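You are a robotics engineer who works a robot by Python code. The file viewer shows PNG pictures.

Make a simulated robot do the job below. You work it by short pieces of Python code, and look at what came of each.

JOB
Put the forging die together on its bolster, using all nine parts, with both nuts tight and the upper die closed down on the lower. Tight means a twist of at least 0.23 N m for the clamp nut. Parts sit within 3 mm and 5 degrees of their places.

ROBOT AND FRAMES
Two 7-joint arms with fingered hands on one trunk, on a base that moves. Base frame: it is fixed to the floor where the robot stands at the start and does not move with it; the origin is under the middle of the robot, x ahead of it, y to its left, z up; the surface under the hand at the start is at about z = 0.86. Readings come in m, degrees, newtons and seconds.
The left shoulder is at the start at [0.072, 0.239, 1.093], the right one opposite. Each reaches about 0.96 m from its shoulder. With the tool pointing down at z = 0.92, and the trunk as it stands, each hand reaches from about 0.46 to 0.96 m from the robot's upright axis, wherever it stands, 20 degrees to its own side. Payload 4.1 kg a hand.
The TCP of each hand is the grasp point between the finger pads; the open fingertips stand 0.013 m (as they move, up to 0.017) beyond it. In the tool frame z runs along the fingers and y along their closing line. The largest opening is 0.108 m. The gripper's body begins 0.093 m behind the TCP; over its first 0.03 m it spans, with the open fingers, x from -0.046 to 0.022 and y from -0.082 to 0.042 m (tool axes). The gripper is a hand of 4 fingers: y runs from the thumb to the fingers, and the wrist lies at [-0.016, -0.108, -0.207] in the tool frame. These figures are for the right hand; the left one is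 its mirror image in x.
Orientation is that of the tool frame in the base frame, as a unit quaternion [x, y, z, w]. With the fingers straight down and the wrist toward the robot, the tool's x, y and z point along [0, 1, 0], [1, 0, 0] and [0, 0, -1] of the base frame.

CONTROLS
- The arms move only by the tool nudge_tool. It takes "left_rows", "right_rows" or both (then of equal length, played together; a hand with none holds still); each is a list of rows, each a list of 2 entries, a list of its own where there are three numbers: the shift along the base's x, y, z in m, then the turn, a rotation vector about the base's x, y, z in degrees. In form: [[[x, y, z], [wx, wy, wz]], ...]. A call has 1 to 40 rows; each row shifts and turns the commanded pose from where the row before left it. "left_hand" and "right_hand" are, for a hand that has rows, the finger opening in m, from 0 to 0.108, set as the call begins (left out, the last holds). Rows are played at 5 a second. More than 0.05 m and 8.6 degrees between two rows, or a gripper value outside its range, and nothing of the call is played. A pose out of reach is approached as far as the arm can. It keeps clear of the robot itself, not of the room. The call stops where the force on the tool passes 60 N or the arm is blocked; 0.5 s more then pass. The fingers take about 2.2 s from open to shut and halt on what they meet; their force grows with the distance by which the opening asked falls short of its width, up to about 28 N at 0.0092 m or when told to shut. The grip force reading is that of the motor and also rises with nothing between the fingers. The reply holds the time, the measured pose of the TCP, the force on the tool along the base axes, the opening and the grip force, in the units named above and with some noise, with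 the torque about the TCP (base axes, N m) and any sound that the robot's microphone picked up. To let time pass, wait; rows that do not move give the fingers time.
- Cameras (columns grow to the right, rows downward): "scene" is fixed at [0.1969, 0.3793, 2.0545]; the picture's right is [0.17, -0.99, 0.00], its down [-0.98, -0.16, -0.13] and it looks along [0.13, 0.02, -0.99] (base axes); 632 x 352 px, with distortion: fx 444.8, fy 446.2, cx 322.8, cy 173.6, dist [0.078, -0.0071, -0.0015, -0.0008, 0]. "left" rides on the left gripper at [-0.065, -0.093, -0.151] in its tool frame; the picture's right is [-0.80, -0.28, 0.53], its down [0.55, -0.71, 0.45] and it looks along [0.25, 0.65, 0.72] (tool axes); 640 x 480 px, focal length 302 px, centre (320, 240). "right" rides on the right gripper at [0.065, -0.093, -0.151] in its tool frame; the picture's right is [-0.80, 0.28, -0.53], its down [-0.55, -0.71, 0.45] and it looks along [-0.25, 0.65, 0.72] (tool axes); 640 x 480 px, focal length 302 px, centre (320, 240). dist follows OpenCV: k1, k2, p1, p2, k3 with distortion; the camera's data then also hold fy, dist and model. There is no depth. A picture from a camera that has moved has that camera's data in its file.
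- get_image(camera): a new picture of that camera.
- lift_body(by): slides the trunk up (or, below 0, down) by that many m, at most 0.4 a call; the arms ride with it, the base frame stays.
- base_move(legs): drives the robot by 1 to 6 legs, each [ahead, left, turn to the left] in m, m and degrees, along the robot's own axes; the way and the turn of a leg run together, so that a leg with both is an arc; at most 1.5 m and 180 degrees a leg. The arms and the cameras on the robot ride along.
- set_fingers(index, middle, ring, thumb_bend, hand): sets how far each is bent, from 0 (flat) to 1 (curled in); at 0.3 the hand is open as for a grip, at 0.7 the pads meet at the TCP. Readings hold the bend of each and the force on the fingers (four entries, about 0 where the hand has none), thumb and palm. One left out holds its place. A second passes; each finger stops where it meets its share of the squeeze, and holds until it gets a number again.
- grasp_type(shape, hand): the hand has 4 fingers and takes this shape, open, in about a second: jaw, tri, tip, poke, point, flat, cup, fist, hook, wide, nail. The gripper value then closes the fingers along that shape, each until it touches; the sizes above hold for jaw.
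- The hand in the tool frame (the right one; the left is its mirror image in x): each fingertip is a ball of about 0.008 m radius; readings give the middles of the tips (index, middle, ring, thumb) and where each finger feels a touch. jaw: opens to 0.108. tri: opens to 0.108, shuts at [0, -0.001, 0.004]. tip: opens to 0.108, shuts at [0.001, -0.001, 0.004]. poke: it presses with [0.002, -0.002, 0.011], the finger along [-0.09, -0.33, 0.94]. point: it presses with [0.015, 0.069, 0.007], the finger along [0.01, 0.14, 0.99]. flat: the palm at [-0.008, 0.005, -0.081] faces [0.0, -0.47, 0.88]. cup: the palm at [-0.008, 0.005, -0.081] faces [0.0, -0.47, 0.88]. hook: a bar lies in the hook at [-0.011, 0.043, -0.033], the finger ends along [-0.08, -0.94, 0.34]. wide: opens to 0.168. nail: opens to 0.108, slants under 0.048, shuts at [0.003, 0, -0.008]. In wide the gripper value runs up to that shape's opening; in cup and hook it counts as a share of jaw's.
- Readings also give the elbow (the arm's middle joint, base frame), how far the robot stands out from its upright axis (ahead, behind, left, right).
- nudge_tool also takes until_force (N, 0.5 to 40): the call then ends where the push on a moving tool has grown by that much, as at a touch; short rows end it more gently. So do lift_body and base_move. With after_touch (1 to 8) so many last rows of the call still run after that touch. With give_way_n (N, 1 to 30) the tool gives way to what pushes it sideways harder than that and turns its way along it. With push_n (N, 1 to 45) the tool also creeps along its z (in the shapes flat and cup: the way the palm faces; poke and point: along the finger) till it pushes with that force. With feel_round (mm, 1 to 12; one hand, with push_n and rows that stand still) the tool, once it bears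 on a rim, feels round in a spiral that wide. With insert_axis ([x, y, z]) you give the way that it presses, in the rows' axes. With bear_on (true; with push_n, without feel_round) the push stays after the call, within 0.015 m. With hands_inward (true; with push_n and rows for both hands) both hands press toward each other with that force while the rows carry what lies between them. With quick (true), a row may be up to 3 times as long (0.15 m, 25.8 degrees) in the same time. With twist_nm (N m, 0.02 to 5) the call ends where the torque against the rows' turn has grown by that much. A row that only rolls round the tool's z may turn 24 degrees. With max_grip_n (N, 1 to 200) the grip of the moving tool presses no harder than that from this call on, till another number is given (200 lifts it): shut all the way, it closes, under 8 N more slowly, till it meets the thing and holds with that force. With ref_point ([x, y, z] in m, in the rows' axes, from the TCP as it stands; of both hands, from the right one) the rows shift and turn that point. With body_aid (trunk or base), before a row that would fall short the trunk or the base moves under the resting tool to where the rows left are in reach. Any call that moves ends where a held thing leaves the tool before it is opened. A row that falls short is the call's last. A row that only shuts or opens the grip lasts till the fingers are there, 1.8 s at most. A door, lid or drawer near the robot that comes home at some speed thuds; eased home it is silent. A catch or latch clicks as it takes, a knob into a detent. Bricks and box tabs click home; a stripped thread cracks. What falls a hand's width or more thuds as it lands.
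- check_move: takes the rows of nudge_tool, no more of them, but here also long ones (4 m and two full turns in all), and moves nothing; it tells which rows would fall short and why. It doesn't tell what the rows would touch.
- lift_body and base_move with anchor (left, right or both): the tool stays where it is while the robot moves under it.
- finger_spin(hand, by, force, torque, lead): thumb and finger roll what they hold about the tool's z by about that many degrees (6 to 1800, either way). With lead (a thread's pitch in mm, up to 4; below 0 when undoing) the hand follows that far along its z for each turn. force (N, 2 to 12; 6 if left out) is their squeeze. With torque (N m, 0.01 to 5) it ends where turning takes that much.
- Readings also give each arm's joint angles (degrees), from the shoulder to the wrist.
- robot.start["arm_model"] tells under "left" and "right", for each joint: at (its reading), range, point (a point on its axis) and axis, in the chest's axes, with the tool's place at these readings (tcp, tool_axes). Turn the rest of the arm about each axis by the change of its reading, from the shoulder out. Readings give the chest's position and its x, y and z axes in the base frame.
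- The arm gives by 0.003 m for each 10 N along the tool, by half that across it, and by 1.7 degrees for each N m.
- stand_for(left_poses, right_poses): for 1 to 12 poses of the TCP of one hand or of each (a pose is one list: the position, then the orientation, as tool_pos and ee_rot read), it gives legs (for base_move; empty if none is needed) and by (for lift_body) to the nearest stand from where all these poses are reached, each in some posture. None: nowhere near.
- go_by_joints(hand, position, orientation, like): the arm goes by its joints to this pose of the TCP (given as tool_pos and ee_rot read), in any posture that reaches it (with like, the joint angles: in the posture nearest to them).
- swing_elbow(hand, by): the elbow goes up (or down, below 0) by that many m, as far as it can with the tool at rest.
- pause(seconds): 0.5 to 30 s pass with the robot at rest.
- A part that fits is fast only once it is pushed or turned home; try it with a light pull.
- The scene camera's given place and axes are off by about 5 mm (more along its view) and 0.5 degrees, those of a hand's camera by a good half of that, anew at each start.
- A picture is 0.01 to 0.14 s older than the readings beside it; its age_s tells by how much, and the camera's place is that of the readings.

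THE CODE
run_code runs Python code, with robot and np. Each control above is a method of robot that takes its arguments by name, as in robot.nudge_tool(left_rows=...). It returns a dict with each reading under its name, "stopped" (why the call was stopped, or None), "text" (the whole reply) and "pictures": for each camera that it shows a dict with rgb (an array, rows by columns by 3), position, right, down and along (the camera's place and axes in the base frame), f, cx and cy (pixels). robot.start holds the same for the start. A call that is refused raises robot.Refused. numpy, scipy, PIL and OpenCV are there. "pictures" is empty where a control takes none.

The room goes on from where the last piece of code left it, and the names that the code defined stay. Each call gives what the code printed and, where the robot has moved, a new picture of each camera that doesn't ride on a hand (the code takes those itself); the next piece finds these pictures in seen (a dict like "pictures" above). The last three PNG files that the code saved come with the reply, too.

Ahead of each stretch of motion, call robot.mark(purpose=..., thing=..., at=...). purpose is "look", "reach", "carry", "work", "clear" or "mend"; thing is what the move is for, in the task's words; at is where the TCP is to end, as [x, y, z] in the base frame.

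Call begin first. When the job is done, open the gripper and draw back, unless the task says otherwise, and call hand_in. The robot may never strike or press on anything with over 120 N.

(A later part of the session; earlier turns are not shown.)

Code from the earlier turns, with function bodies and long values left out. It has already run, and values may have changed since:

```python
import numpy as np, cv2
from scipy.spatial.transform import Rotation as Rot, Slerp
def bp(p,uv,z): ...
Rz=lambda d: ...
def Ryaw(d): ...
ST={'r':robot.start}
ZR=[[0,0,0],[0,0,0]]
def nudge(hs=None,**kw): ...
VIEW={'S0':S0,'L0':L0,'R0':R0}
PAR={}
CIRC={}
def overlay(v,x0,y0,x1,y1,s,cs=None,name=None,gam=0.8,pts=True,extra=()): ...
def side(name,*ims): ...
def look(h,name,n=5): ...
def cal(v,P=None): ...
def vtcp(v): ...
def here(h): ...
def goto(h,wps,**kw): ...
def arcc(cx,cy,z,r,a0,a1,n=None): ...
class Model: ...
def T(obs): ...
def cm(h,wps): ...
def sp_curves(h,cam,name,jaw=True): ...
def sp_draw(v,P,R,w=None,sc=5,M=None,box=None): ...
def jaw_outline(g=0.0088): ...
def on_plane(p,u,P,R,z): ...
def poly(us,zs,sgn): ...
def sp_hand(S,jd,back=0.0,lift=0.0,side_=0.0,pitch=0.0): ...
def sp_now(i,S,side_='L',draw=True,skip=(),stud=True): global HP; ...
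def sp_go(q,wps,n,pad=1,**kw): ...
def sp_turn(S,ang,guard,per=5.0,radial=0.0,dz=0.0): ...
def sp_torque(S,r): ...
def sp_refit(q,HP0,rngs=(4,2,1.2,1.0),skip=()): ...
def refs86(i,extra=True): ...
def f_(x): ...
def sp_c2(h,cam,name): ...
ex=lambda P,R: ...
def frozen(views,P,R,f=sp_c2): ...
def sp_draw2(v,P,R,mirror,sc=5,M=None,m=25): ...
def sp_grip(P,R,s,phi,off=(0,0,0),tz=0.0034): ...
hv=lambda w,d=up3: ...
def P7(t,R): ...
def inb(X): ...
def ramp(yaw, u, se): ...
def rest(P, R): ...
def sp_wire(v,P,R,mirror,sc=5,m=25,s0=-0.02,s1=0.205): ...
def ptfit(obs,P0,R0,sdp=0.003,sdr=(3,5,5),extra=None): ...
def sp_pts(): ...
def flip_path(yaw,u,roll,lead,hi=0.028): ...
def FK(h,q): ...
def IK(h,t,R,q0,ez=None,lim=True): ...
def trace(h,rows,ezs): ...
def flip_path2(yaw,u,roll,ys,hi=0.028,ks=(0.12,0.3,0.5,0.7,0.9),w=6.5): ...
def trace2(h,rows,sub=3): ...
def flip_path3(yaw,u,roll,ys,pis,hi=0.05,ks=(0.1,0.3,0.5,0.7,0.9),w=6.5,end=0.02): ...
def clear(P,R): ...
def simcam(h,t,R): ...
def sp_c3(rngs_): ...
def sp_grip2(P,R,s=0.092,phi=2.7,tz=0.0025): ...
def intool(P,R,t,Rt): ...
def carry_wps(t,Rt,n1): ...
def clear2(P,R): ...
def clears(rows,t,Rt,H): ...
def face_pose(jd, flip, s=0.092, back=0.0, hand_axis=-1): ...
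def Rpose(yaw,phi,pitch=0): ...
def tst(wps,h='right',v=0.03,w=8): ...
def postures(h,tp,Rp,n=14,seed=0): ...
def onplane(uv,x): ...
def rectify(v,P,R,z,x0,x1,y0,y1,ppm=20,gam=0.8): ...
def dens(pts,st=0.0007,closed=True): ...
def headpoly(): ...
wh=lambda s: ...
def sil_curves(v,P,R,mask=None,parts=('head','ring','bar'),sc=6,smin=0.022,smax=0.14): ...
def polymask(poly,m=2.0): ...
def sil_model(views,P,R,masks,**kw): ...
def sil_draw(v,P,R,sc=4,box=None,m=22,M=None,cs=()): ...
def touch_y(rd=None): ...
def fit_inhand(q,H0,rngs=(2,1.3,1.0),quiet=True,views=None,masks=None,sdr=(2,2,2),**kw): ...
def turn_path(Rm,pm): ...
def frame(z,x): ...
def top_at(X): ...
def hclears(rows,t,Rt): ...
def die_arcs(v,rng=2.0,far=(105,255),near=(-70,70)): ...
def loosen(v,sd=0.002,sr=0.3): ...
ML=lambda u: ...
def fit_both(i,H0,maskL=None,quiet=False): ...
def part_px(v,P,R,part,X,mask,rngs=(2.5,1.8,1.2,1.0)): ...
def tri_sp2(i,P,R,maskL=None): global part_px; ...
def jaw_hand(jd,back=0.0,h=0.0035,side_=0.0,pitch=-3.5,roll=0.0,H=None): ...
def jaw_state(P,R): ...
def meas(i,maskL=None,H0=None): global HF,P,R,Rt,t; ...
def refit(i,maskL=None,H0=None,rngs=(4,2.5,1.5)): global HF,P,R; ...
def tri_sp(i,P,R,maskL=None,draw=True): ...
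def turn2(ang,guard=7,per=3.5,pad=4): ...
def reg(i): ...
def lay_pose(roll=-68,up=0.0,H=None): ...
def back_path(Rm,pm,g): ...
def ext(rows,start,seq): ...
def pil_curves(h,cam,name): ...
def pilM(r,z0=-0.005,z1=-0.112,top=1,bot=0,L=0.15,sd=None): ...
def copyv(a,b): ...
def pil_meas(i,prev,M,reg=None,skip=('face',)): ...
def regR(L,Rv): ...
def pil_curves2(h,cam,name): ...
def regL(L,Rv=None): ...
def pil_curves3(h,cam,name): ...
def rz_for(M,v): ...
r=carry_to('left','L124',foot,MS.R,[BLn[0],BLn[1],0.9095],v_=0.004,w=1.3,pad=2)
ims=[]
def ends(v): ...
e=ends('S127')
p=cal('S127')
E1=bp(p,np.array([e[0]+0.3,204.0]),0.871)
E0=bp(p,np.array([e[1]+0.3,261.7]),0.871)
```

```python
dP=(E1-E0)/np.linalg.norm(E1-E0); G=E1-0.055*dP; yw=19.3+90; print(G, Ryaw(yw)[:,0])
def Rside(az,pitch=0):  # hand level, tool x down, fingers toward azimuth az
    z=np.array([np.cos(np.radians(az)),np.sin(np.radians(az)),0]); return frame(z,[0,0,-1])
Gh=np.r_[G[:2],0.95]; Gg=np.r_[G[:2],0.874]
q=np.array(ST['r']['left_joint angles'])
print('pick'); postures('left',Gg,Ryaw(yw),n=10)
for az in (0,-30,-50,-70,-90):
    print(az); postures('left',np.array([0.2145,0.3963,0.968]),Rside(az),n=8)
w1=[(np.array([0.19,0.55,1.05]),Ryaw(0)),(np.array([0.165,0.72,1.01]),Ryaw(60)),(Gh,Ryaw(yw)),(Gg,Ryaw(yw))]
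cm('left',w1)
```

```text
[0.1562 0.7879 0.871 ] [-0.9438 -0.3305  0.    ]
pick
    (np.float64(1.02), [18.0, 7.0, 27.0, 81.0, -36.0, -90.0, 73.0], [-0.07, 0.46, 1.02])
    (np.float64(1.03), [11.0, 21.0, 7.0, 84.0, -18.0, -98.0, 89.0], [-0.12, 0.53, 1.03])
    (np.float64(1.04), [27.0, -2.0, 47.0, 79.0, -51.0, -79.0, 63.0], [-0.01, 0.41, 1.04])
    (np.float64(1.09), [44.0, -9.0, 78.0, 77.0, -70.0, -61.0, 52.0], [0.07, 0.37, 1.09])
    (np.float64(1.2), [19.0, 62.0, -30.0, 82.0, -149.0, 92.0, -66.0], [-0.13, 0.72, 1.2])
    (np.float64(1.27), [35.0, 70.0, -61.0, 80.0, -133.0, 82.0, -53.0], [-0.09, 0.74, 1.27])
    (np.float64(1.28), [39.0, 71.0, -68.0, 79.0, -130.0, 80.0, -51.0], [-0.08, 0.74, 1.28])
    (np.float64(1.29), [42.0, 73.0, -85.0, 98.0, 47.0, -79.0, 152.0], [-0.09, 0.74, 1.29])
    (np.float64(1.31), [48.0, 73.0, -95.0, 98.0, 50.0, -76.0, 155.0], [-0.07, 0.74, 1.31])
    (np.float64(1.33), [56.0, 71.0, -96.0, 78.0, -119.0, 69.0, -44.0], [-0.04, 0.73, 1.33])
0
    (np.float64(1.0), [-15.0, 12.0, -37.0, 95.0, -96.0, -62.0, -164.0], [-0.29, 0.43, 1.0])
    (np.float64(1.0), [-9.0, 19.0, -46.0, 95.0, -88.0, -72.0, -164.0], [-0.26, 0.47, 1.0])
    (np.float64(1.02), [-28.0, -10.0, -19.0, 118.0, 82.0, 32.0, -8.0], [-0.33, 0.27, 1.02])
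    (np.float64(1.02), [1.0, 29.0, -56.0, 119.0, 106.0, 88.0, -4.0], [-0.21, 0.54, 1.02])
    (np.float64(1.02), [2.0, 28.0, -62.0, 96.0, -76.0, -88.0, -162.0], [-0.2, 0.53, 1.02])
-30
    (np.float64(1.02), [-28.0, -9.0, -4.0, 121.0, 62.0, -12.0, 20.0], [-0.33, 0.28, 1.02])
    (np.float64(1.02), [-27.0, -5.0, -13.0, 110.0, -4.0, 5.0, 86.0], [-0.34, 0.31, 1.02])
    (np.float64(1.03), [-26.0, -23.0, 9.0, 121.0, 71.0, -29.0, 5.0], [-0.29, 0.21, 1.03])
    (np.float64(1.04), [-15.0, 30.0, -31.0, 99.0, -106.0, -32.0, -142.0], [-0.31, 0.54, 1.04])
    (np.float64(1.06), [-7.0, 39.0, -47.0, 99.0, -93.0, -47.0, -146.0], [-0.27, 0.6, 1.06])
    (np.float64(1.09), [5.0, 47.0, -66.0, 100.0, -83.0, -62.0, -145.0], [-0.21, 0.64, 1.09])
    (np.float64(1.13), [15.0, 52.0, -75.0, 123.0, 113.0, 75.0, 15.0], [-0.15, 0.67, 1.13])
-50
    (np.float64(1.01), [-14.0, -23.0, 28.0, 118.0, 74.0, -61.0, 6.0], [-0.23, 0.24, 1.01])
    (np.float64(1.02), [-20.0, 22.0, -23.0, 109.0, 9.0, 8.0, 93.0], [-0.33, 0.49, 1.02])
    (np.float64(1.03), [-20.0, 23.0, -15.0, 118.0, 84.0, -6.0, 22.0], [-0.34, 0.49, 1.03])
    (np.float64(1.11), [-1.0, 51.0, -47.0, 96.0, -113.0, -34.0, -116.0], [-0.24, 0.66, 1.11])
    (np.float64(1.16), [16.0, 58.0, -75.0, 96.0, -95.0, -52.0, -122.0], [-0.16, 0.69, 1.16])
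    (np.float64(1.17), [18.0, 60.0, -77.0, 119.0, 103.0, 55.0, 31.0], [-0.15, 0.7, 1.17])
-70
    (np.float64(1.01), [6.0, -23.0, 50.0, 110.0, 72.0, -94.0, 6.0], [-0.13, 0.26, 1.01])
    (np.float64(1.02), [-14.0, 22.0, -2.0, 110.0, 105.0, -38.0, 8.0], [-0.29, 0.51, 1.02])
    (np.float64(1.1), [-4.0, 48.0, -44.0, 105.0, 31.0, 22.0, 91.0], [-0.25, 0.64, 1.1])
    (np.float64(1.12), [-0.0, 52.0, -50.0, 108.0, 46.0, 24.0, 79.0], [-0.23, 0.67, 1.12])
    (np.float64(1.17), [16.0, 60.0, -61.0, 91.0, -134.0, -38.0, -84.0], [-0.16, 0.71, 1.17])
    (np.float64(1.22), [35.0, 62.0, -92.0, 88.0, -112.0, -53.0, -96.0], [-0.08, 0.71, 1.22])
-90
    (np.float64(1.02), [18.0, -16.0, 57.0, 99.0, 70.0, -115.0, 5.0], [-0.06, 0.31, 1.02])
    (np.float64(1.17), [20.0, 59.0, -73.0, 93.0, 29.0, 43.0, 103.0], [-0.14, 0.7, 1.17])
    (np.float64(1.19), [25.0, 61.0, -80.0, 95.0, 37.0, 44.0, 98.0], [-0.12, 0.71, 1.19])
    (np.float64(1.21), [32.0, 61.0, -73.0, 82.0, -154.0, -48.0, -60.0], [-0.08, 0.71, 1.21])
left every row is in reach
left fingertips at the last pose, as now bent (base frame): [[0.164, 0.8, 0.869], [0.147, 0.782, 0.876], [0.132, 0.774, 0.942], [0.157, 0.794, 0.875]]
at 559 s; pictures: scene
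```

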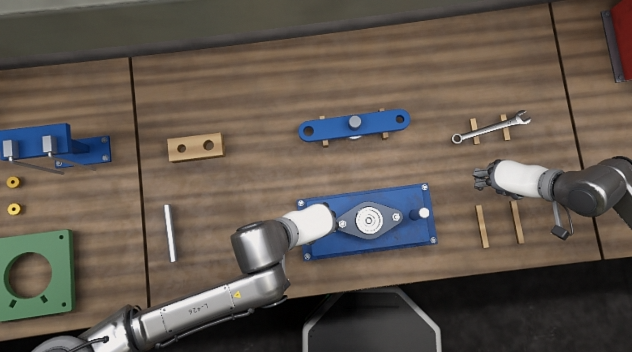

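```python
def simpath(h,wps,q,n=6,p0=None,verbose=True):
    p,R=p0 or FK(h,q)[:2]
    for X,Rn in wps:
        sl=Slerp([0,1],Rot.from_matrix([R,Rn]))
        for k in range(1,n+1):
            s=k/n; q,e,el=IK(h,p+(np.array(X)-p)*s,sl(s).as_matrix(),q)
        pts=FK(h,q)[2]
        if verbose: print(q.round(0),'err %.1f'%e,'elbow',el.round(2),'wrist',pts[5].round(2),pts[6].round(2))
        p,R=np.array(X),Rn
    return q
for az in (-30,-50,-70):
    print('az',az)
    Rf=Rside(az); sl=Slerp([0,1],Rot.from_matrix([Ryaw(yw),Rf]))
    w2=[(Gg+[0,0,0.04],Ryaw(yw)),(np.array([0.17,0.70,1.0]),sl(0.5).as_matrix()),(np.array([0.19,0.55,1.03]),Rf),(np.array([0.2145,0.3963,1.02]),Rf),(np.array([0.2145,0.3963,0.965]),Rf)]
    simpath('left',w1+w2,np.array(ST['r']['left_joint angles']))
    cm('left',w1+w2)
```

```text
az -30
[ 14.  82. -41. 138.  31. -56.  62.] err 0.0 elbow [-0.2   0.76  1.31] wrist [0.08 0.57 1.26] [0.11 0.57 1.21]
[  5.  77. -32. 124.  26. -81. 101.] err 0.0 elbow [-0.22  0.75  1.27] wrist [0.1  0.63 1.22] [0.11 0.66 1.17]
[  14.   61.  -30.  103.   30. -106.  127.] err 0.0 elbow [-0.16  0.71  1.19] wrist [0.18 0.68 1.16] [0.17 0.71 1.11]
[ 13.  56. -36.  93.  25. -97. 128.] err 0.0 elbow [-0.16  0.69  1.16] wrist [0.18 0.68 1.08] [0.17 0.71 1.04]
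[  13.   59.  -33.   98.   28. -102.  128.] err 0.0 elbow [-0.16  0.7   1.17] wrist [0.18 0.68 1.12] [0.17 0.71 1.08]
[-19.  58. -13. 124.   1. -60. 140.] err 0.0 elbow [-0.33  0.68  1.17] wrist [0.01 0.63 1.15] [0.04 0.66 1.12]
[-25.  15.  -1. 111. -27.   5. 131.] err 0.0 elbow [-0.36  0.44  1.02] wrist [-0.04  0.56  1.01] [0.01 0.57 1.01]
[-27.  -5. -12. 112. -39.   3. 121.] err 0.0 elbow [-0.34  0.31  1.02] wrist [-0.02  0.41  1.  ] [0.04 0.41 1.  ]
[-26. -10.  -7. 103. -37.  13. 116.] err 0.0 elbow [-0.32  0.28  1.02] wrist [-0.02  0.41  0.95] [0.04 0.41 0.95]
left every row is in reach
left fingertips at the last pose, as now bent (base frame): [[0.223, 0.401, 0.978], [0.212, 0.395, 0.956], [0.153, 0.426, 0.939], [0.216, 0.401, 0.969]] 

az -50
[ 14.  82. -41. 138.  31. -56.  62.] err 0.0 elbow [-0.2   0.76  1.31] wrist [0.08 0.57 1.26] [0.11 0.57 1.21]
[  5.  77. -32. 124.  26. -81. 101.] err 0.0 elbow [-0.22  0.75  1.27] wrist [0.1  0.63 1.22] [0.11 0.66 1.17]
[  14.   61.  -30.  103.   30. -106.  127.] err 0.0 elbow [-0.16  0.71  1.19] wrist [0.18 0.68 1.16] [0.17 0.71 1.11]
[ 13.  56. -36.  93.  25. -97. 128.] err 0.0 elbow [-0.16  0.69  1.16] wrist [0.18 0.68 1.08] [0.17 0.71 1.04]
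[  13.   59.  -33.   98.   28. -102.  128.] err 0.0 elbow [-0.16  0.7   1.17] wrist [0.18 0.68 1.12] [0.17 0.71 1.08]
[-21.  60.  -8. 122.  15. -49. 127.] err 0.0 elbow [-0.34  0.69  1.19] wrist [-0.    0.67  1.16] [0.04 0.69 1.12]
[-22.  42. -14. 109.  10.  15. 113.] err 0.0 elbow [-0.35  0.6   1.09] wrist [-0.03  0.64  1.01] [0.03 0.63 1.01]
[-20.  22. -22. 116.  -0.   1. 104.] err 0.0 elbow [-0.34  0.49  1.03] wrist [-0.    0.49  1.  ] [0.05 0.47 1.  ]
[-20.  21. -23. 106.   1.  10. 101.] err 0.0 elbow [-0.33  0.48  1.02] wrist [-0.    0.49  0.95] [0.05 0.47 0.95]
left every row is in reach
left fingertips at the last pose, as now bent (base frame): [[0.225, 0.399, 0.977], [0.209, 0.395, 0.956], [0.166, 0.447, 0.939], [0.218, 0.4, 0.969]] 

az -70
[ 14.  82. -41. 138.  31. -56.  62.] err 0.0 elbow [-0.2   0.76  1.31] wrist [0.08 0.57 1.26] [0.11 0.57 1.21]
[  5.  77. -32. 124.  26. -81. 101.] err 0.0 elbow [-0.22  0.75  1.27] wrist [0.1  0.63 1.22] [0.11 0.66 1.17]
[  14.   61.  -30.  103.   30. -106.  127.] err 0.0 elbow [-0.16  0.71  1.19] wrist [0.18 0.68 1.16] [0.17 0.71 1.11]
[ 13.  56. -36.  93.  25. -97. 128.] err 0.0 elbow [-0.16  0.69  1.16] wrist [0.18 0.68 1.08] [0.17 0.71 1.04]
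[  13.   59.  -33.   98.   28. -102.  128.] err 0.0 elbow [-0.16  0.7   1.17] wrist [0.18 0.68 1.12] [0.17 0.71 1.08]
[-21.  65.  -5. 120.  34. -41. 113.] err 0.0 elbow [-0.33  0.71  1.22] wrist [0.   0.72 1.16] [0.04 0.72 1.12]
[ -5.  68. -42. 101.  32.  38. 106.] err 0.0 elbow [-0.26  0.72  1.21] wrist [0.02 0.71 1.01] [0.06 0.68 1.01]
[ -7.  49. -38. 114.  29.  15.  94.] err 0.0 elbow [-0.27  0.65  1.11] wrist [0.04 0.55 1.  ] [0.09 0.52 1.  ]
[ -4.  47. -43. 104.  28.  22.  93.] err 0.0 elbow [-0.25  0.64  1.09] wrist [0.04 0.55 0.95] [0.09 0.52 0.95]
left every row is in reach
left fingertips at the last pose, as now bent (base frame): [[0.224, 0.395, 0.978], [0.21, 0.397, 0.956], [0.185, 0.458, 0.939], [0.218, 0.399, 0.969]]
at 565 s; pictures: scene
```

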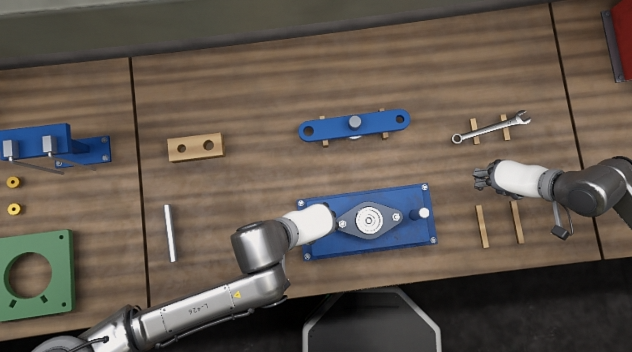

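```python
def axes_w(h,q):
    m=robot.start['arm_model'][h]; R=np.eye(3); o=[]
    for i in range(7):
        ax=np.array(m['axis'][i]); o.append(R@ax); R=R@Rot.from_rotvec(ax/np.linalg.norm(ax)*np.radians(q[i]-m['at'][i])).as_matrix()
    C=np.array(ST['r']['chest axes']).T; return [C@a for a in o]
def wrist_info(h,q):
    pts=FK(h,q)[2]; A=axes_w(h,q); print(np.round(q),'j6 axis',A[5].round(2),'wrist',pts[5].round(3),'fork',(pts[5]+0.1*A[5]).round(3),'cap',(pts[5]-0.04*A[5]).round(3),'elbow',pts[3].round(3))
qn=np.array(ST['r']['left_joint angles']); wrist_info('left',qn)
for q in ([-4,47,-43,104,28,22,93],[-20,21,-23,106,1,10,101],[0,52,-50,108,46,24,79],[-20,23,-15,118,84,-6,22],[18,60,-77,119,103,55,31],[13,56,-36,93,25,-97,128]): wrist_info('left',np.array(q,float))
p=cal('S127'); pts=FK('left',qn)[2]; A=axes_w('left',qn)
im=overlay('S127',60,180,380,352,5,[],gam=0.8,pts=False,extra=[np.array([pts[3],pts[4],pts[5]+0.065*A[5],pts[5],pts[6],FK('left',qn)[0]]),np.array([pts[5]+0.1*A[5],pts[5]-0.04*A[5]])])
side('a.png',im)
```

```text
[ 40.  72. -60. 136.  62. -46.   9.] j6 axis [-0.88 -0.46 -0.1 ] wrist [0.158 0.495 1.254] fork [0.069 0.449 1.243] cap [0.193 0.514 1.258] elbow [-0.08   0.739  1.297]
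[ -4.  47. -43. 104.  28.  22.  93.] j6 axis [-0.54 -0.84 -0.06] wrist [0.046 0.554 0.952] fork [-0.008  0.47   0.946] cap [0.067 0.588 0.954] elbow [-0.252  0.64   1.094]
[-20.  21. -23. 106.   1.  10. 101.] j6 axis [-0.23 -0.96 -0.18] wrist [-0.006  0.486  0.945] fork [-0.028  0.39   0.926] cap [0.004 0.524 0.952] elbow [-0.334  0.48   1.023]
[  0.  52. -50. 108.  46.  24.  79.] j6 axis [-0.54 -0.81  0.2 ] wrist [0.043 0.547 0.952] fork [-0.011  0.466  0.972] cap [0.065 0.58  0.944] elbow [-0.233  0.665  1.117]
[-20.  23. -15. 118.  84.  -6.  22.] j6 axis [-0.09 -0.38  0.92] wrist [-0.001  0.486  0.951] fork [-0.009  0.448  1.043] cap [0.003 0.501 0.914] elbow [-0.335  0.496  1.029]
[ 18.  60. -77. 119. 103.  55.  31.] j6 axis [-0.11 -0.51  0.86] wrist [-0.003  0.487  0.949] fork [-0.014  0.436  1.035] cap [0.001 0.507 0.915] elbow [-0.152  0.703  1.171]
[ 13.  56. -36.  93.  25. -97. 128.] j6 axis [-0.38 -0.79 -0.48] wrist [0.174 0.681 1.078] fork [0.136 0.602 1.03 ] cap [0.189 0.713 1.097] elbow [-0.158  0.694  1.156]
at 565 s; pictures: a.png
```

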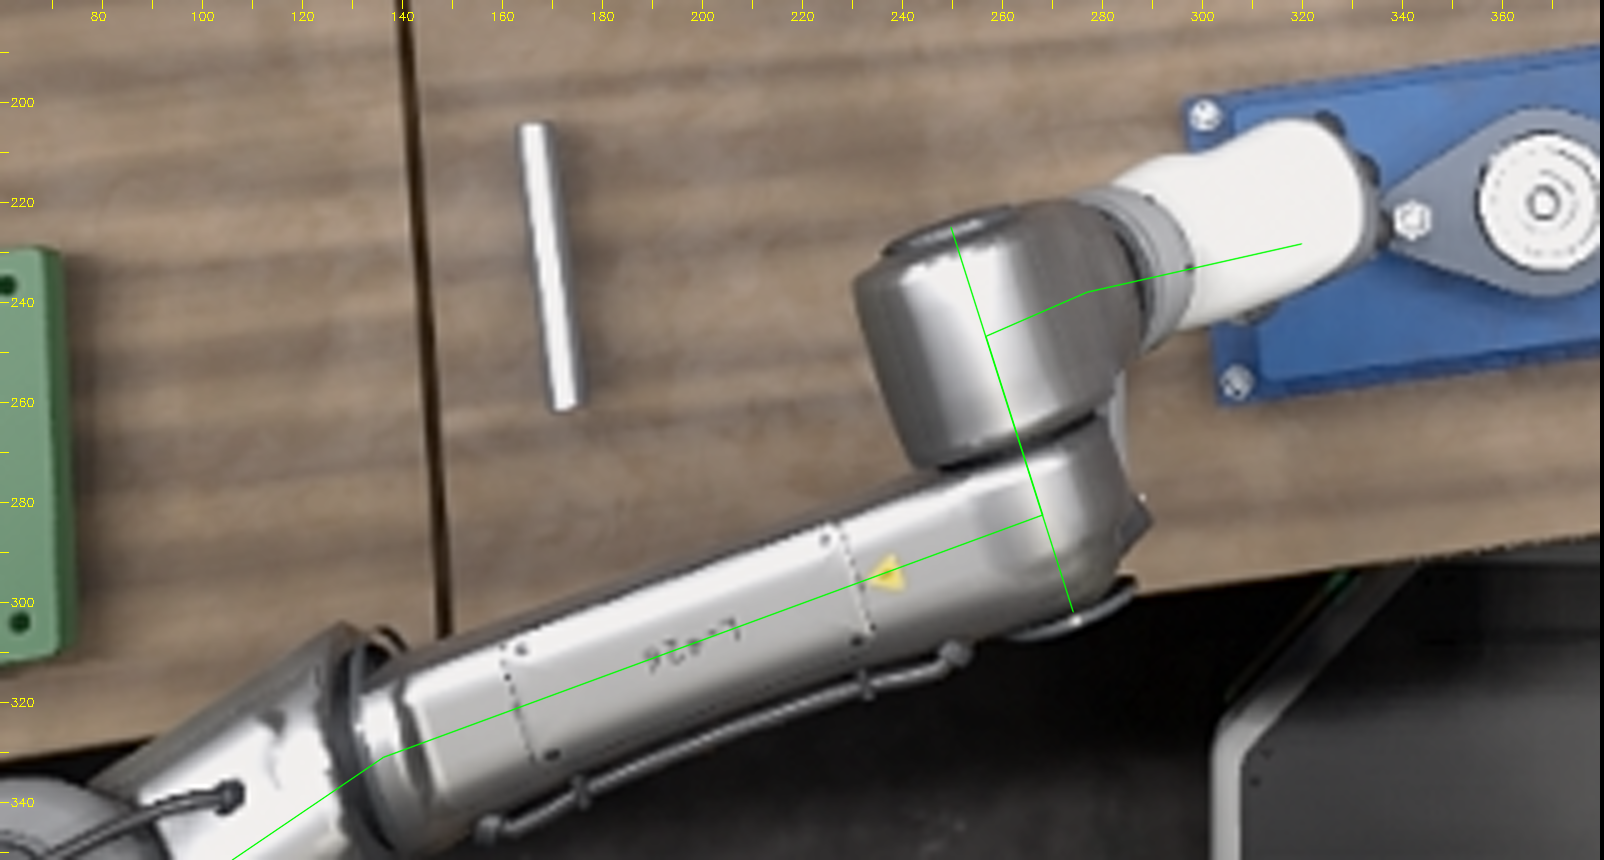

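```python
robot.mark(purpose='mend',thing='small guide pillar',at=[0.156,0.788,0.874])
r=goto('left',[(np.array([0.19,0.55,1.04]),Ryaw(0)),(np.array([0.165,0.73,0.995]),Ryaw(65)),(np.r_[G[:2],0.925],Ryaw(yw))],v=0.035,w=7.0,open=0.045,pad=1)
wrist_info('left',np.array(r['left_joint angles']))
look('left','L128')
side('a.png',overlay('L128',0,0,640,480,2,[],gam=0.8,pts=False,extra=[np.array([E0,E1])]))
```

```text
t 571.5 stopped: None
left pos [0.1558, 0.788, 0.9265] yaw 109.34 tilt [0.23 0.04] F [-0.7, 0.2, 0.2] M [0.01, -0.02, 0.0] open 0.0445 grip 0.0
   ff [0.0, 0.0, 0.0, 0.1, 0.1, 0.1] tips [[-0.0105, 0.0296, 0.0048], [0.0089, 0.0299, 0.0044], [0.0265, -0.0079, -0.0608], [0.0027, -0.0308, 0.0031]] 
   q [12.2, 58.5, -30.2, 100.8, 27.3, -104.3, 126.7] elbow [-0.1656, 0.7072, 1.1706]
  | left joints allow a turn about the tool's z of: [110.0, -50.0]
   miss mm [-1.2 -0.5  1.4]
[  12.   58.  -30.  101.   27. -104.  127.] j6 axis [-0.35 -0.8  -0.49] wrist [0.173 0.678 1.135] fork [0.138 0.598 1.086] cap [0.187 0.71  1.154] elbow [-0.165  0.705  1.169]
L128 tcp [0.1541 0.7864 0.9263] vs reading (mm) [-1.7 -1.6 -0.2] deg [0.04 0.17 0.  ] sd 0.0
at 571 s; pictures: scene, a.png
```

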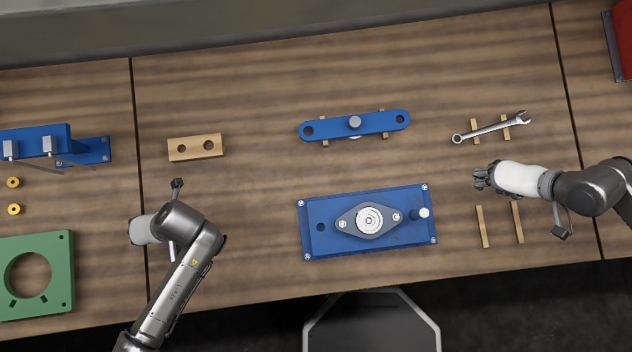

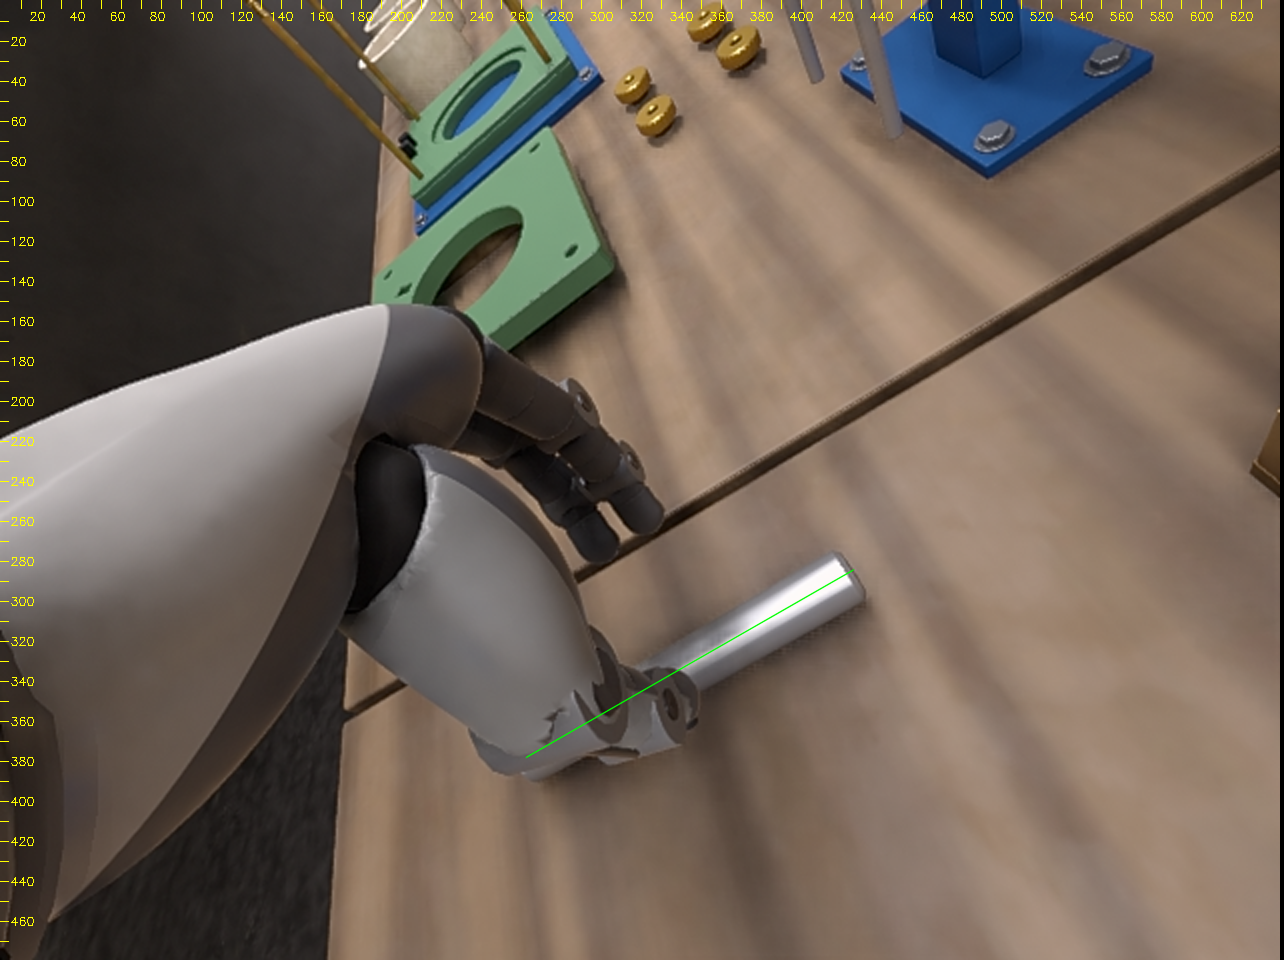

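```python
Rly=frame(dP,[0,0,1])   # model z toward the far (top) end
ML=Model(lambda h,cam,name:[c for c in pil_curves(h,cam,name) if c[0] in('s0','s1')]+[('end',arcc(0,0,0,h['r']-0.0015,0,360),0)],dict(r=0.0099,ch=0.0015,z0=-0.003,z1=-0.07,top=0,bot=0,L=0.15),{'r':0.0003})
ML.fit(['L128'],E1,Rly,sd_p=(0.003,0.003,0.0005),sd_r=(0.3,0.3,1.0),rngs=(3,2,1.2))
print(ML.R[:,2],np.degrees(np.arctan2(ML.R[1,2],ML.R[0,2])))
side('a.png',overlay('L128',395,262,445,312,16,[],gam=0.8,pts=False),overlay('L128',245,360,295,400,16,[],gam=0.8,pts=False))
side('b.png',ML.draw('L128',300,250,450,370,7))
```

```text
P [0.208  0.8052 0.8707] tilt [54.14 18.75] yaw -160.89 sd mm [0.12 0.22 0.46] deg [0.3  0.27 0.2 ] [('s0', 40, 0.2), ('s1', 33, 0.62), ('end', 57, 0.2)]
[0.9449 0.3272 0.0032] 19.100630087736377
at 571 s; pictures: a.png, b.png
```

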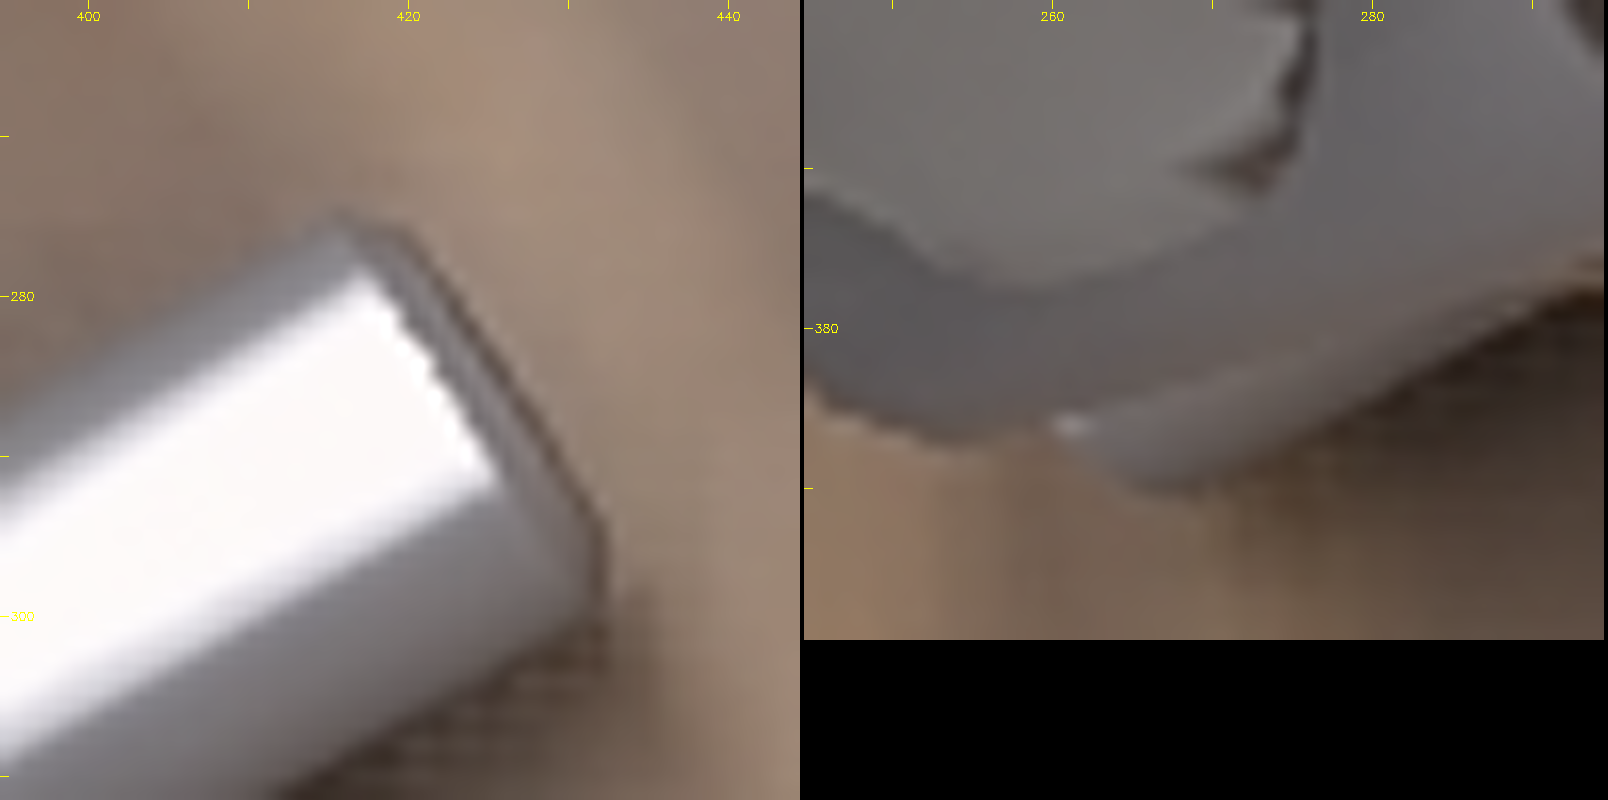

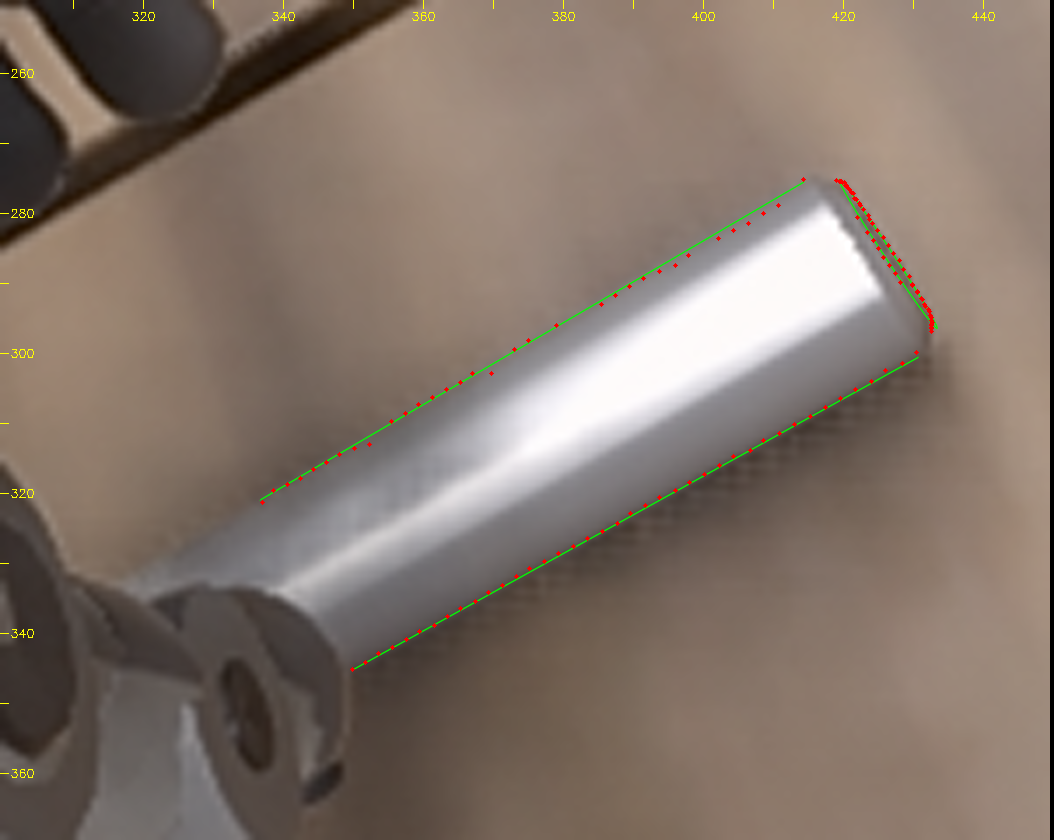

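```python
dP=ML.R[:,2].copy(); dP[2]=0; G=ML.P-0.056*dP; yw=109.2; print(G)
r=goto('left',[(np.r_[G[:2],0.883],Ryaw(yw))],v=0.016,open=0.04,pad=0)
t,Rt=here('left'); d=G-t
r=nudge(left_rows=[[[d[0]*0.6,d[1]*0.6,-0.003],[0,0,0]],[[d[0]*0.4,d[1]*0.4,-0.002],[0,0,0]]]+[[[0,0,-0.0015],[0,0,0]]]*6,until_force=2.5)
look('left','L129')
ML.fit(['L129'],ML.P,ML.R,sd_p=(0.003,0.003,0.001),sd_r=(0.3,0.3,1.0),rngs=(3,2,1.2))
t,Rt=vtcp('L129'); print('tcp',t,'grip point in tool',(Rt.T@(ML.P-0.056*ML.R[:,2]-t)*1000).round(1),'axis',(Rt.T@ML.R[:,2]).round(3))
side('b.png',ML.draw('L129',220,200,460,400,4.5))
```

```text
[0.155  0.7869 0.8707]
t 572.7 stopped: None
left pos [0.1554, 0.7863, 0.8813] yaw 109.34 tilt [0. 0.] F [0.2, 0.0, 0.4] M [-0.01, -0.01, 0.0] open 0.0385 grip 0.1
   ff [0.0, 0.0, 0.1, 0.0, 0.1, 0.1] tips [[-0.009, 0.027, 0.0045], [0.009, 0.0272, 0.0045], [0.0265, -0.0079, -0.0608], [0.0018, -0.0277, 0.0027]] 
   q [12.4, 55.7, -33.8, 95.1, 24.6, -99.3, 127.6] elbow [-0.1644, 0.6936, 1.1538]
  | left joints allow a turn about the tool's z of: [360.0, -60.0]
   miss mm [ 0.2 -1.7 -2.1]
t 574.6 stopped: stopped in row 7 (left hand): the force on the tool changed by as much as was asked; the commanded pose now lies on the row's line, as far along as the tool got
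left pos [0.1539, 0.7906, 0.8731] yaw 109.34 tilt [-0.02  0.11] F [-0.1, -0.4, 0.0] M [0.03, -0.01, 0.01] open 0.0396 grip 0.0
   ff [0.3, 0.2, 0.0, 0.0, 0.0, 0.0] tips [[-0.0103, 0.0271, 0.0054], [0.0104, 0.0276, 0.0039], [0.0265, -0.0079, -0.0608], [0.0018, -0.0277, 0.0027]] 
   q [12.2, 55.2, -34.0, 93.6, 24.1, -98.0, 127.4] elbow [-0.1602, 0.6929, 1.1528]
  | left joints allow a turn about the tool's z of: [360.0, -60.0]
  | stopped in row 7 (left hand): the force on the tool changed by as much as was asked; the commanded pose now lies on the row's line, as far along as the tool got
L129 tcp [0.1545 0.7887 0.8725] vs reading (mm) [ 0.6 -1.9 -0.6] deg [ 0.01  0.1  -0.03] sd 0.0
P [0.2076 0.8061 0.87  ] tilt [54.06 18.98] yaw -160.71 sd mm [0.06 0.01 0.2 ] deg [0.29 0.25 0.21] [('s0', 39, 0.35), ('s1', 30, 0.45), ('end', 58, 0.11)]
tcp [0.1541 0.7898 0.8729] grip point in tool [ 0.1 -2.4  3. ] axis [-1.     0.001 -0.004]
at 575 s; pictures: scene, b.png
```

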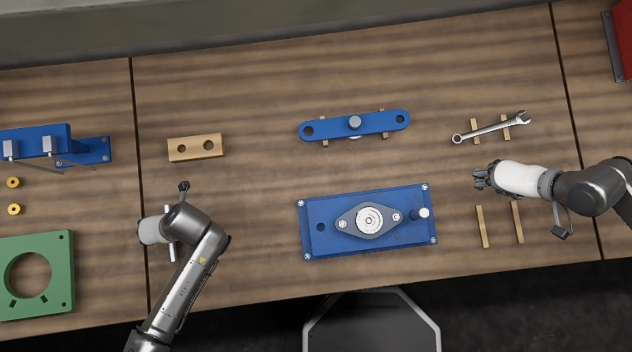

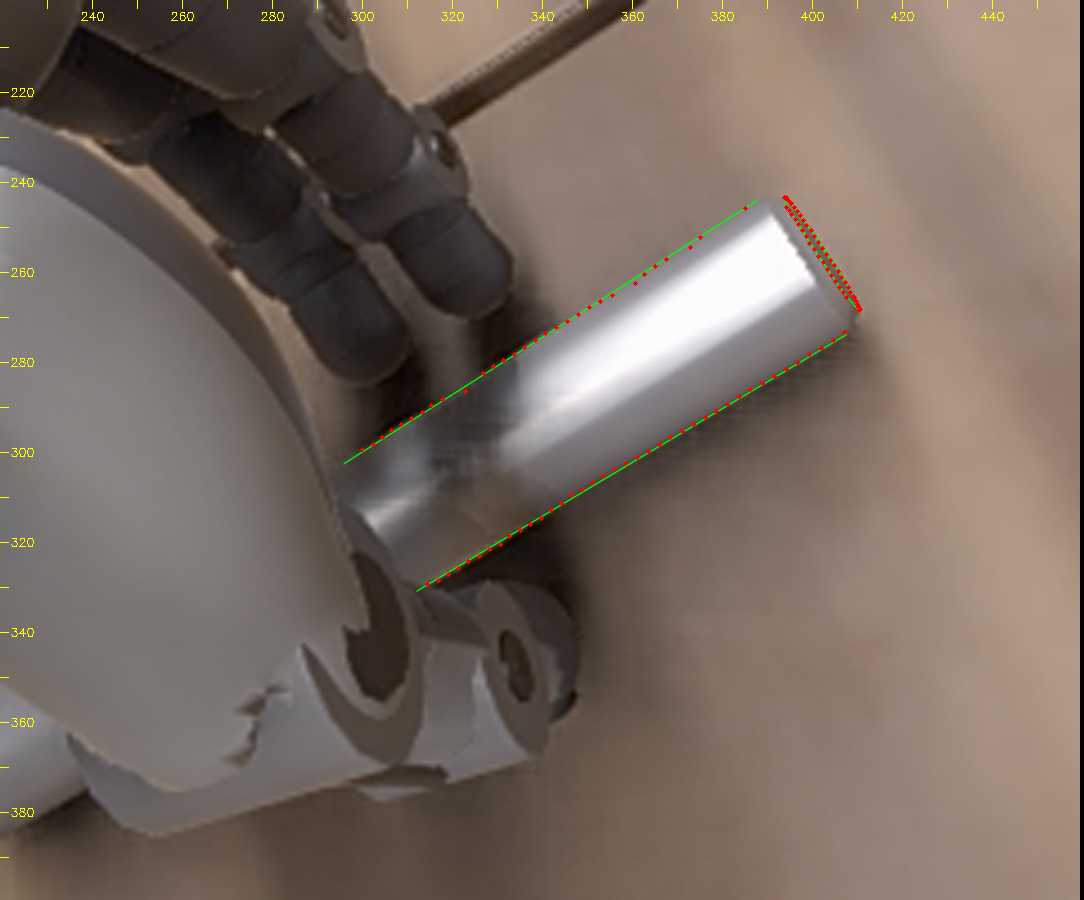

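```python
r=nudge(left_rows=[[[0.0004,-0.0012,0.0],[0,0,0]]]+[ZR]*5,left_hand=0.0,max_grip_n=17)
look('left','L130')
ML.fit(['L130'],ML.P,ML.R,sd_p=(0.003,0.003,0.001),sd_r=(1,1,2.0),rngs=(3,2,1.2))
t,Rt=vtcp('L130'); print('tcp',t,'grip point in tool',(Rt.T@(ML.P-0.056*ML.R[:,2]-t)*1000).round(1),'axis',(Rt.T@ML.R[:,2]).round(3))
side('b.png',ML.draw('L130',220,200,460,400,4.5))
```

```text
t 576.2 stopped: None
left pos [0.1554, 0.7897, 0.8735] yaw 109.34 tilt [0.07 0.25] F [1.3, 1.4, 2.3] M [0.03, -0.06, -0.09] open 0.0151 grip 17.1
   ff [10.4, 6.8, 0.0, 0.0, 14.6, 0.1] tips [[-0.0096, 0.0127, 0.0035], [0.0091, 0.0134, 0.003], [0.0267, -0.008, -0.063], [0.0, -0.017, 0.0032]] 
   q [12.4, 55.0, -34.2, 93.5, 23.9, -98.1, 127.4] elbow [-0.1601, 0.6917, 1.146]
  | left_touch: [[-0.0094, 0.0097, 0.0062], [0.0098, 0.0081, 0.0044], -, [0.0, -0.0118, 0.0028]]
  | left joints allow a turn about the tool's z of: [360.0, -60.0]
L130 tcp [0.1548 0.7862 0.8718] vs reading (mm) [-0.6 -3.5 -1.7] deg [-0.    0.04 -0.04] sd 0.0
P [0.2073 0.8063 0.8683] tilt [54.3 18.3] yaw -160.76 sd mm [0.16 0.32 0.61] deg [0.95 0.5  0.29] [('s0', 31, 0.38), ('s1', 38, 0.37), ('end', 57, 0.17)]
tcp [0.1551 0.7882 0.8728] grip point in tool [0.8 0.4 4.7] axis [-1.    -0.012 -0.002]
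at 576 s; pictures: scene, b.png
```

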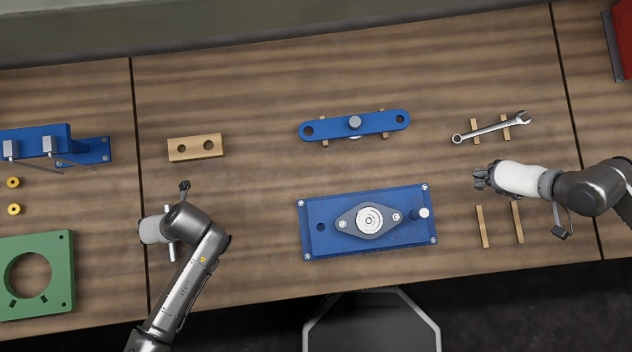

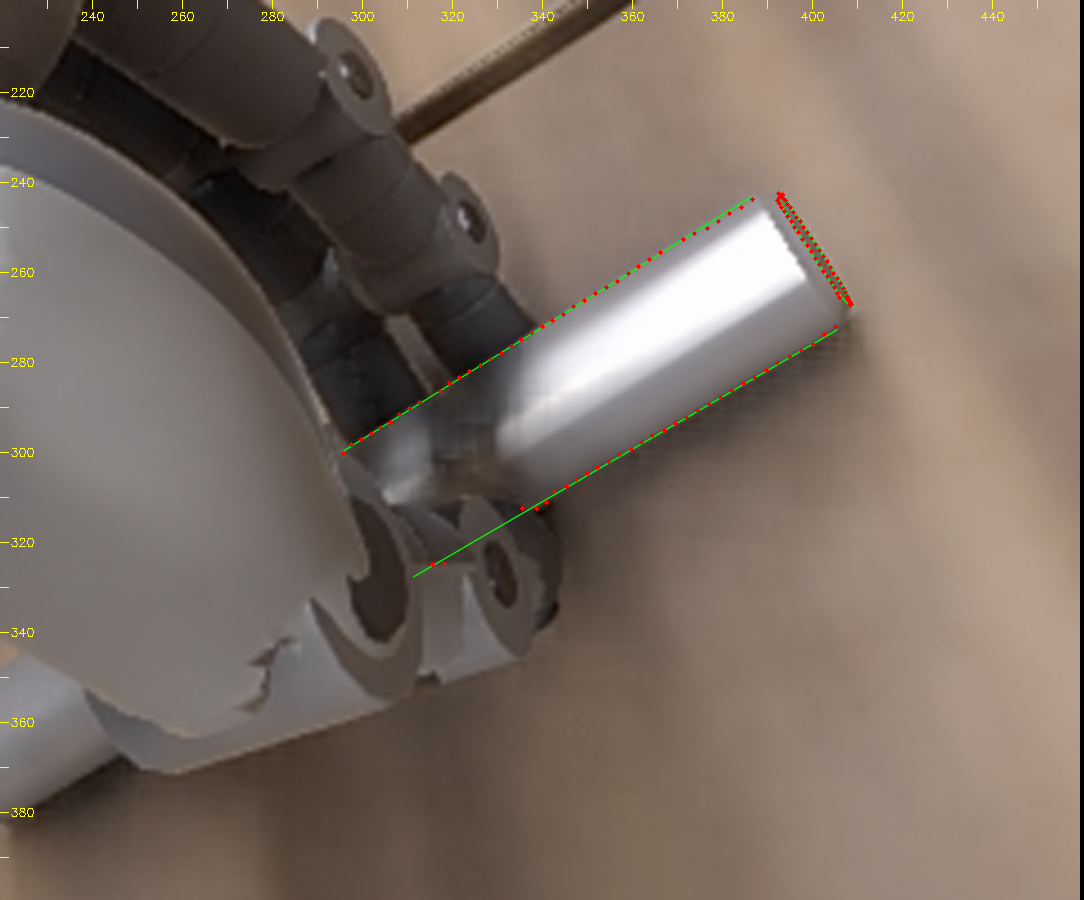

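```python
t,Rt=vtcp('L130'); R0_=Ryaw(109.2)
def Rup(phi,psi): return Rz(psi)@R0_@Rot.from_rotvec([0,np.radians(-phi),0]).as_matrix()
print(Rup(90,-89.2).round(2),Rside(-70).round(2))
BLn=np.array([PAR[n] for n in CIRC['bo.pL']])
Rf=Rup(90,-89.2); gF=np.array([BLn[0],BLn[1],1.013])-Rf@np.array([0,-0.0015,0.003])
wA=[(np.array([t[0]-0.004,t[1]-0.003,0.915]),Rup(15,0))]
wB=[(np.array([0.152,0.76,0.975]),Rup(50,-12)),(np.array([0.165,0.66,1.015]),Rup(85,-45)),(np.array([0.20,0.48,1.025]),Rf),(gF,Rf)]
q=simpath('left',wA+wB+[(gF-[0,0,0.046],Rf)],np.array(ST['r']['left_joint angles'])); wrist_info('left',q)
cm('left',wA+wB+[(gF-[0,0,0.046],Rf)])
```

```text
[[-0.    0.94  0.34]
 [ 0.    0.34 -0.94]
 [-1.    0.   -0.  ]] [[ 0.    0.94  0.34]
 [ 0.    0.34 -0.94]
 [-1.    0.    0.  ]]
[  4.  58. -29. 105.  16. -93. 137.] err 0.0 elbow [-0.21  0.7   1.16] wrist [0.12 0.66 1.11] [0.12 0.7  1.07]
[-18.  57. -20. 114. -20. -63. 158.] err 0.0 elbow [-0.33  0.68  1.16] wrist [-0.    0.63  1.1 ] [0.03 0.67 1.07]
[-23.  20.  12. 100. -48.  14. 158.] err 0.0 elbow [-0.36  0.48  1.03] wrist [-0.07  0.65  1.02] [-0.02  0.66  1.01]
[-13.  31.  -5.  93. -45.  42. 161.] err 0.0 elbow [-0.3   0.56  1.05] wrist [0.03 0.64 1.01] [0.07 0.61 1.01]
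[-13.  25. -11.  96. -51.  35. 161.] err 0.0 elbow [-0.29  0.53  1.03] wrist [0.04 0.56 1.  ] [0.09 0.53 1.  ]
[-12.  21. -11.  88. -49.  40. 153.] err 0.0 elbow [-0.28  0.5   1.02] wrist [0.04 0.56 0.95] [0.09 0.53 0.95]
[-12.  21. -11.  88. -49.  40. 153.] j6 axis [-0.24 -0.38 -0.89] wrist [0.043 0.557 0.951] fork [0.018 0.52  0.861] cap [0.052 0.572 0.987] elbow [-0.28   0.502  1.015]
left every row is in reach
left fingertips at the last pose, as now bent (base frame): [[0.229, 0.399, 0.976], [0.229, 0.399, 0.957], [0.186, 0.455, 0.94], [0.2, 0.39, 0.967]]
at 576 s; pictures: scene
```

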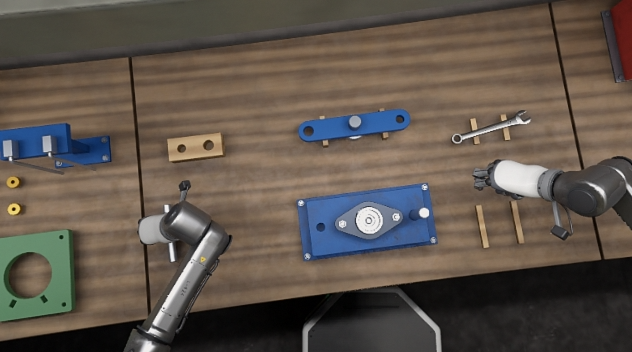

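```python
q0=np.array(ST['r']['left_joint angles'])
for name,(a1,a2,a3) in {'even':((15,-15),(48,-48),(82,-82)),'yawfirst':((15,-20),(48,-62),(82,-89))}.items():
    print(name)
    wA=[(np.array([t[0]-0.002,t[1]-0.002,0.915]),Rup(*a1))]
    wB=[(np.array([0.16,0.75,0.975]),Rup(*a2)),(np.array([0.18,0.64,1.015]),Rup(*a3)),(np.array([0.205,0.48,1.025]),Rf),(gF,Rf)]
    q=simpath('left',wA+wB+[(gF-[0,0,0.046],Rf)],q0); wrist_info('left',q)
    cm('left',wA+wB+[(gF-[0,0,0.046],Rf)])
```

```text
even
[ -0.  63. -30. 107.  14. -80. 129.] err 0.0 elbow [-0.24  0.71  1.19] wrist [0.09 0.67 1.11] [0.1  0.71 1.07]
[-25.  61.  -9. 106.  -3. -19. 127.] err 0.0 elbow [-0.36  0.69  1.2 ] wrist [-0.04  0.73  1.1 ] [0.01 0.75 1.07]
[-14.  61. -22.  89.   5.  37. 127.] err 0.0 elbow [-0.3   0.69  1.18] wrist [-0.01  0.77  1.03] [0.04 0.75 1.02]
[-10.  51. -28. 101.   1.  28. 126.] err 0.0 elbow [-0.29  0.65  1.12] wrist [0.03 0.64 1.01] [0.08 0.61 1.01]
[ -9.  42. -32. 105.  -3.  19. 122.] err 0.0 elbow [-0.28  0.62  1.08] wrist [0.04 0.56 1.  ] [0.09 0.53 1.  ]
[ -8.  39. -34.  97.  -3.  25. 119.] err 0.0 elbow [-0.27  0.6   1.06] wrist [0.04 0.56 0.95] [0.09 0.53 0.95]
[ -8.  39. -34.  97.  -3.  25. 119.] j6 axis [-0.48 -0.73 -0.49] wrist [0.043 0.557 0.951] fork [-0.005  0.484  0.902] cap [0.062 0.586 0.97 ] elbow [-0.273  0.599  1.064]
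left every row is in reach
left fingertips at the last pose, as now bent (base frame): [[0.229, 0.399, 0.976], [0.229, 0.399, 0.957], [0.186, 0.455, 0.94], [0.2, 0.39, 0.967]] 

yawfirst
[ -2.  65. -30. 108.  14. -76. 126.] err 0.0 elbow [-0.24  0.72  1.19] wrist [0.08 0.68 1.11] [0.09 0.71 1.07]
[-23.  69. -14. 100.   9.  -2. 116.] err 0.0 elbow [-0.34  0.71  1.24] wrist [-0.03  0.78  1.1 ] [0.01 0.78 1.07]
[ -7.  67. -34.  85.  12.  45. 123.] err 0.0 elbow [-0.27  0.72  1.21] wrist [0.01 0.8  1.03] [0.05 0.77 1.02]
[ -9.  54. -32. 103.  10.  27. 118.] err 0.0 elbow [-0.28  0.67  1.13] wrist [0.03 0.64 1.01] [0.08 0.61 1.01]
[ -8.  45. -34. 107.   6.  17. 114.] err 0.0 elbow [-0.28  0.63  1.09] wrist [0.04 0.56 1.  ] [0.09 0.53 1.  ]
[ -7.  42. -37.  99.   7.  23. 111.] err 0.0 elbow [-0.27  0.61  1.07] wrist [0.04 0.56 0.95] [0.09 0.53 0.95]
[ -7.  42. -37.  99.   7.  23. 111.] j6 axis [-0.51 -0.78 -0.36] wrist [0.043 0.557 0.951] fork [-0.008  0.479  0.914] cap [0.063 0.588 0.965] elbow [-0.268  0.613  1.074]
left every row is in reach
left fingertips at the last pose, as now bent (base frame): [[0.229, 0.399, 0.976], [0.229, 0.399, 0.957], [0.186, 0.455, 0.94], [0.2, 0.39, 0.967]]
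at 576 s; pictures: scene
```

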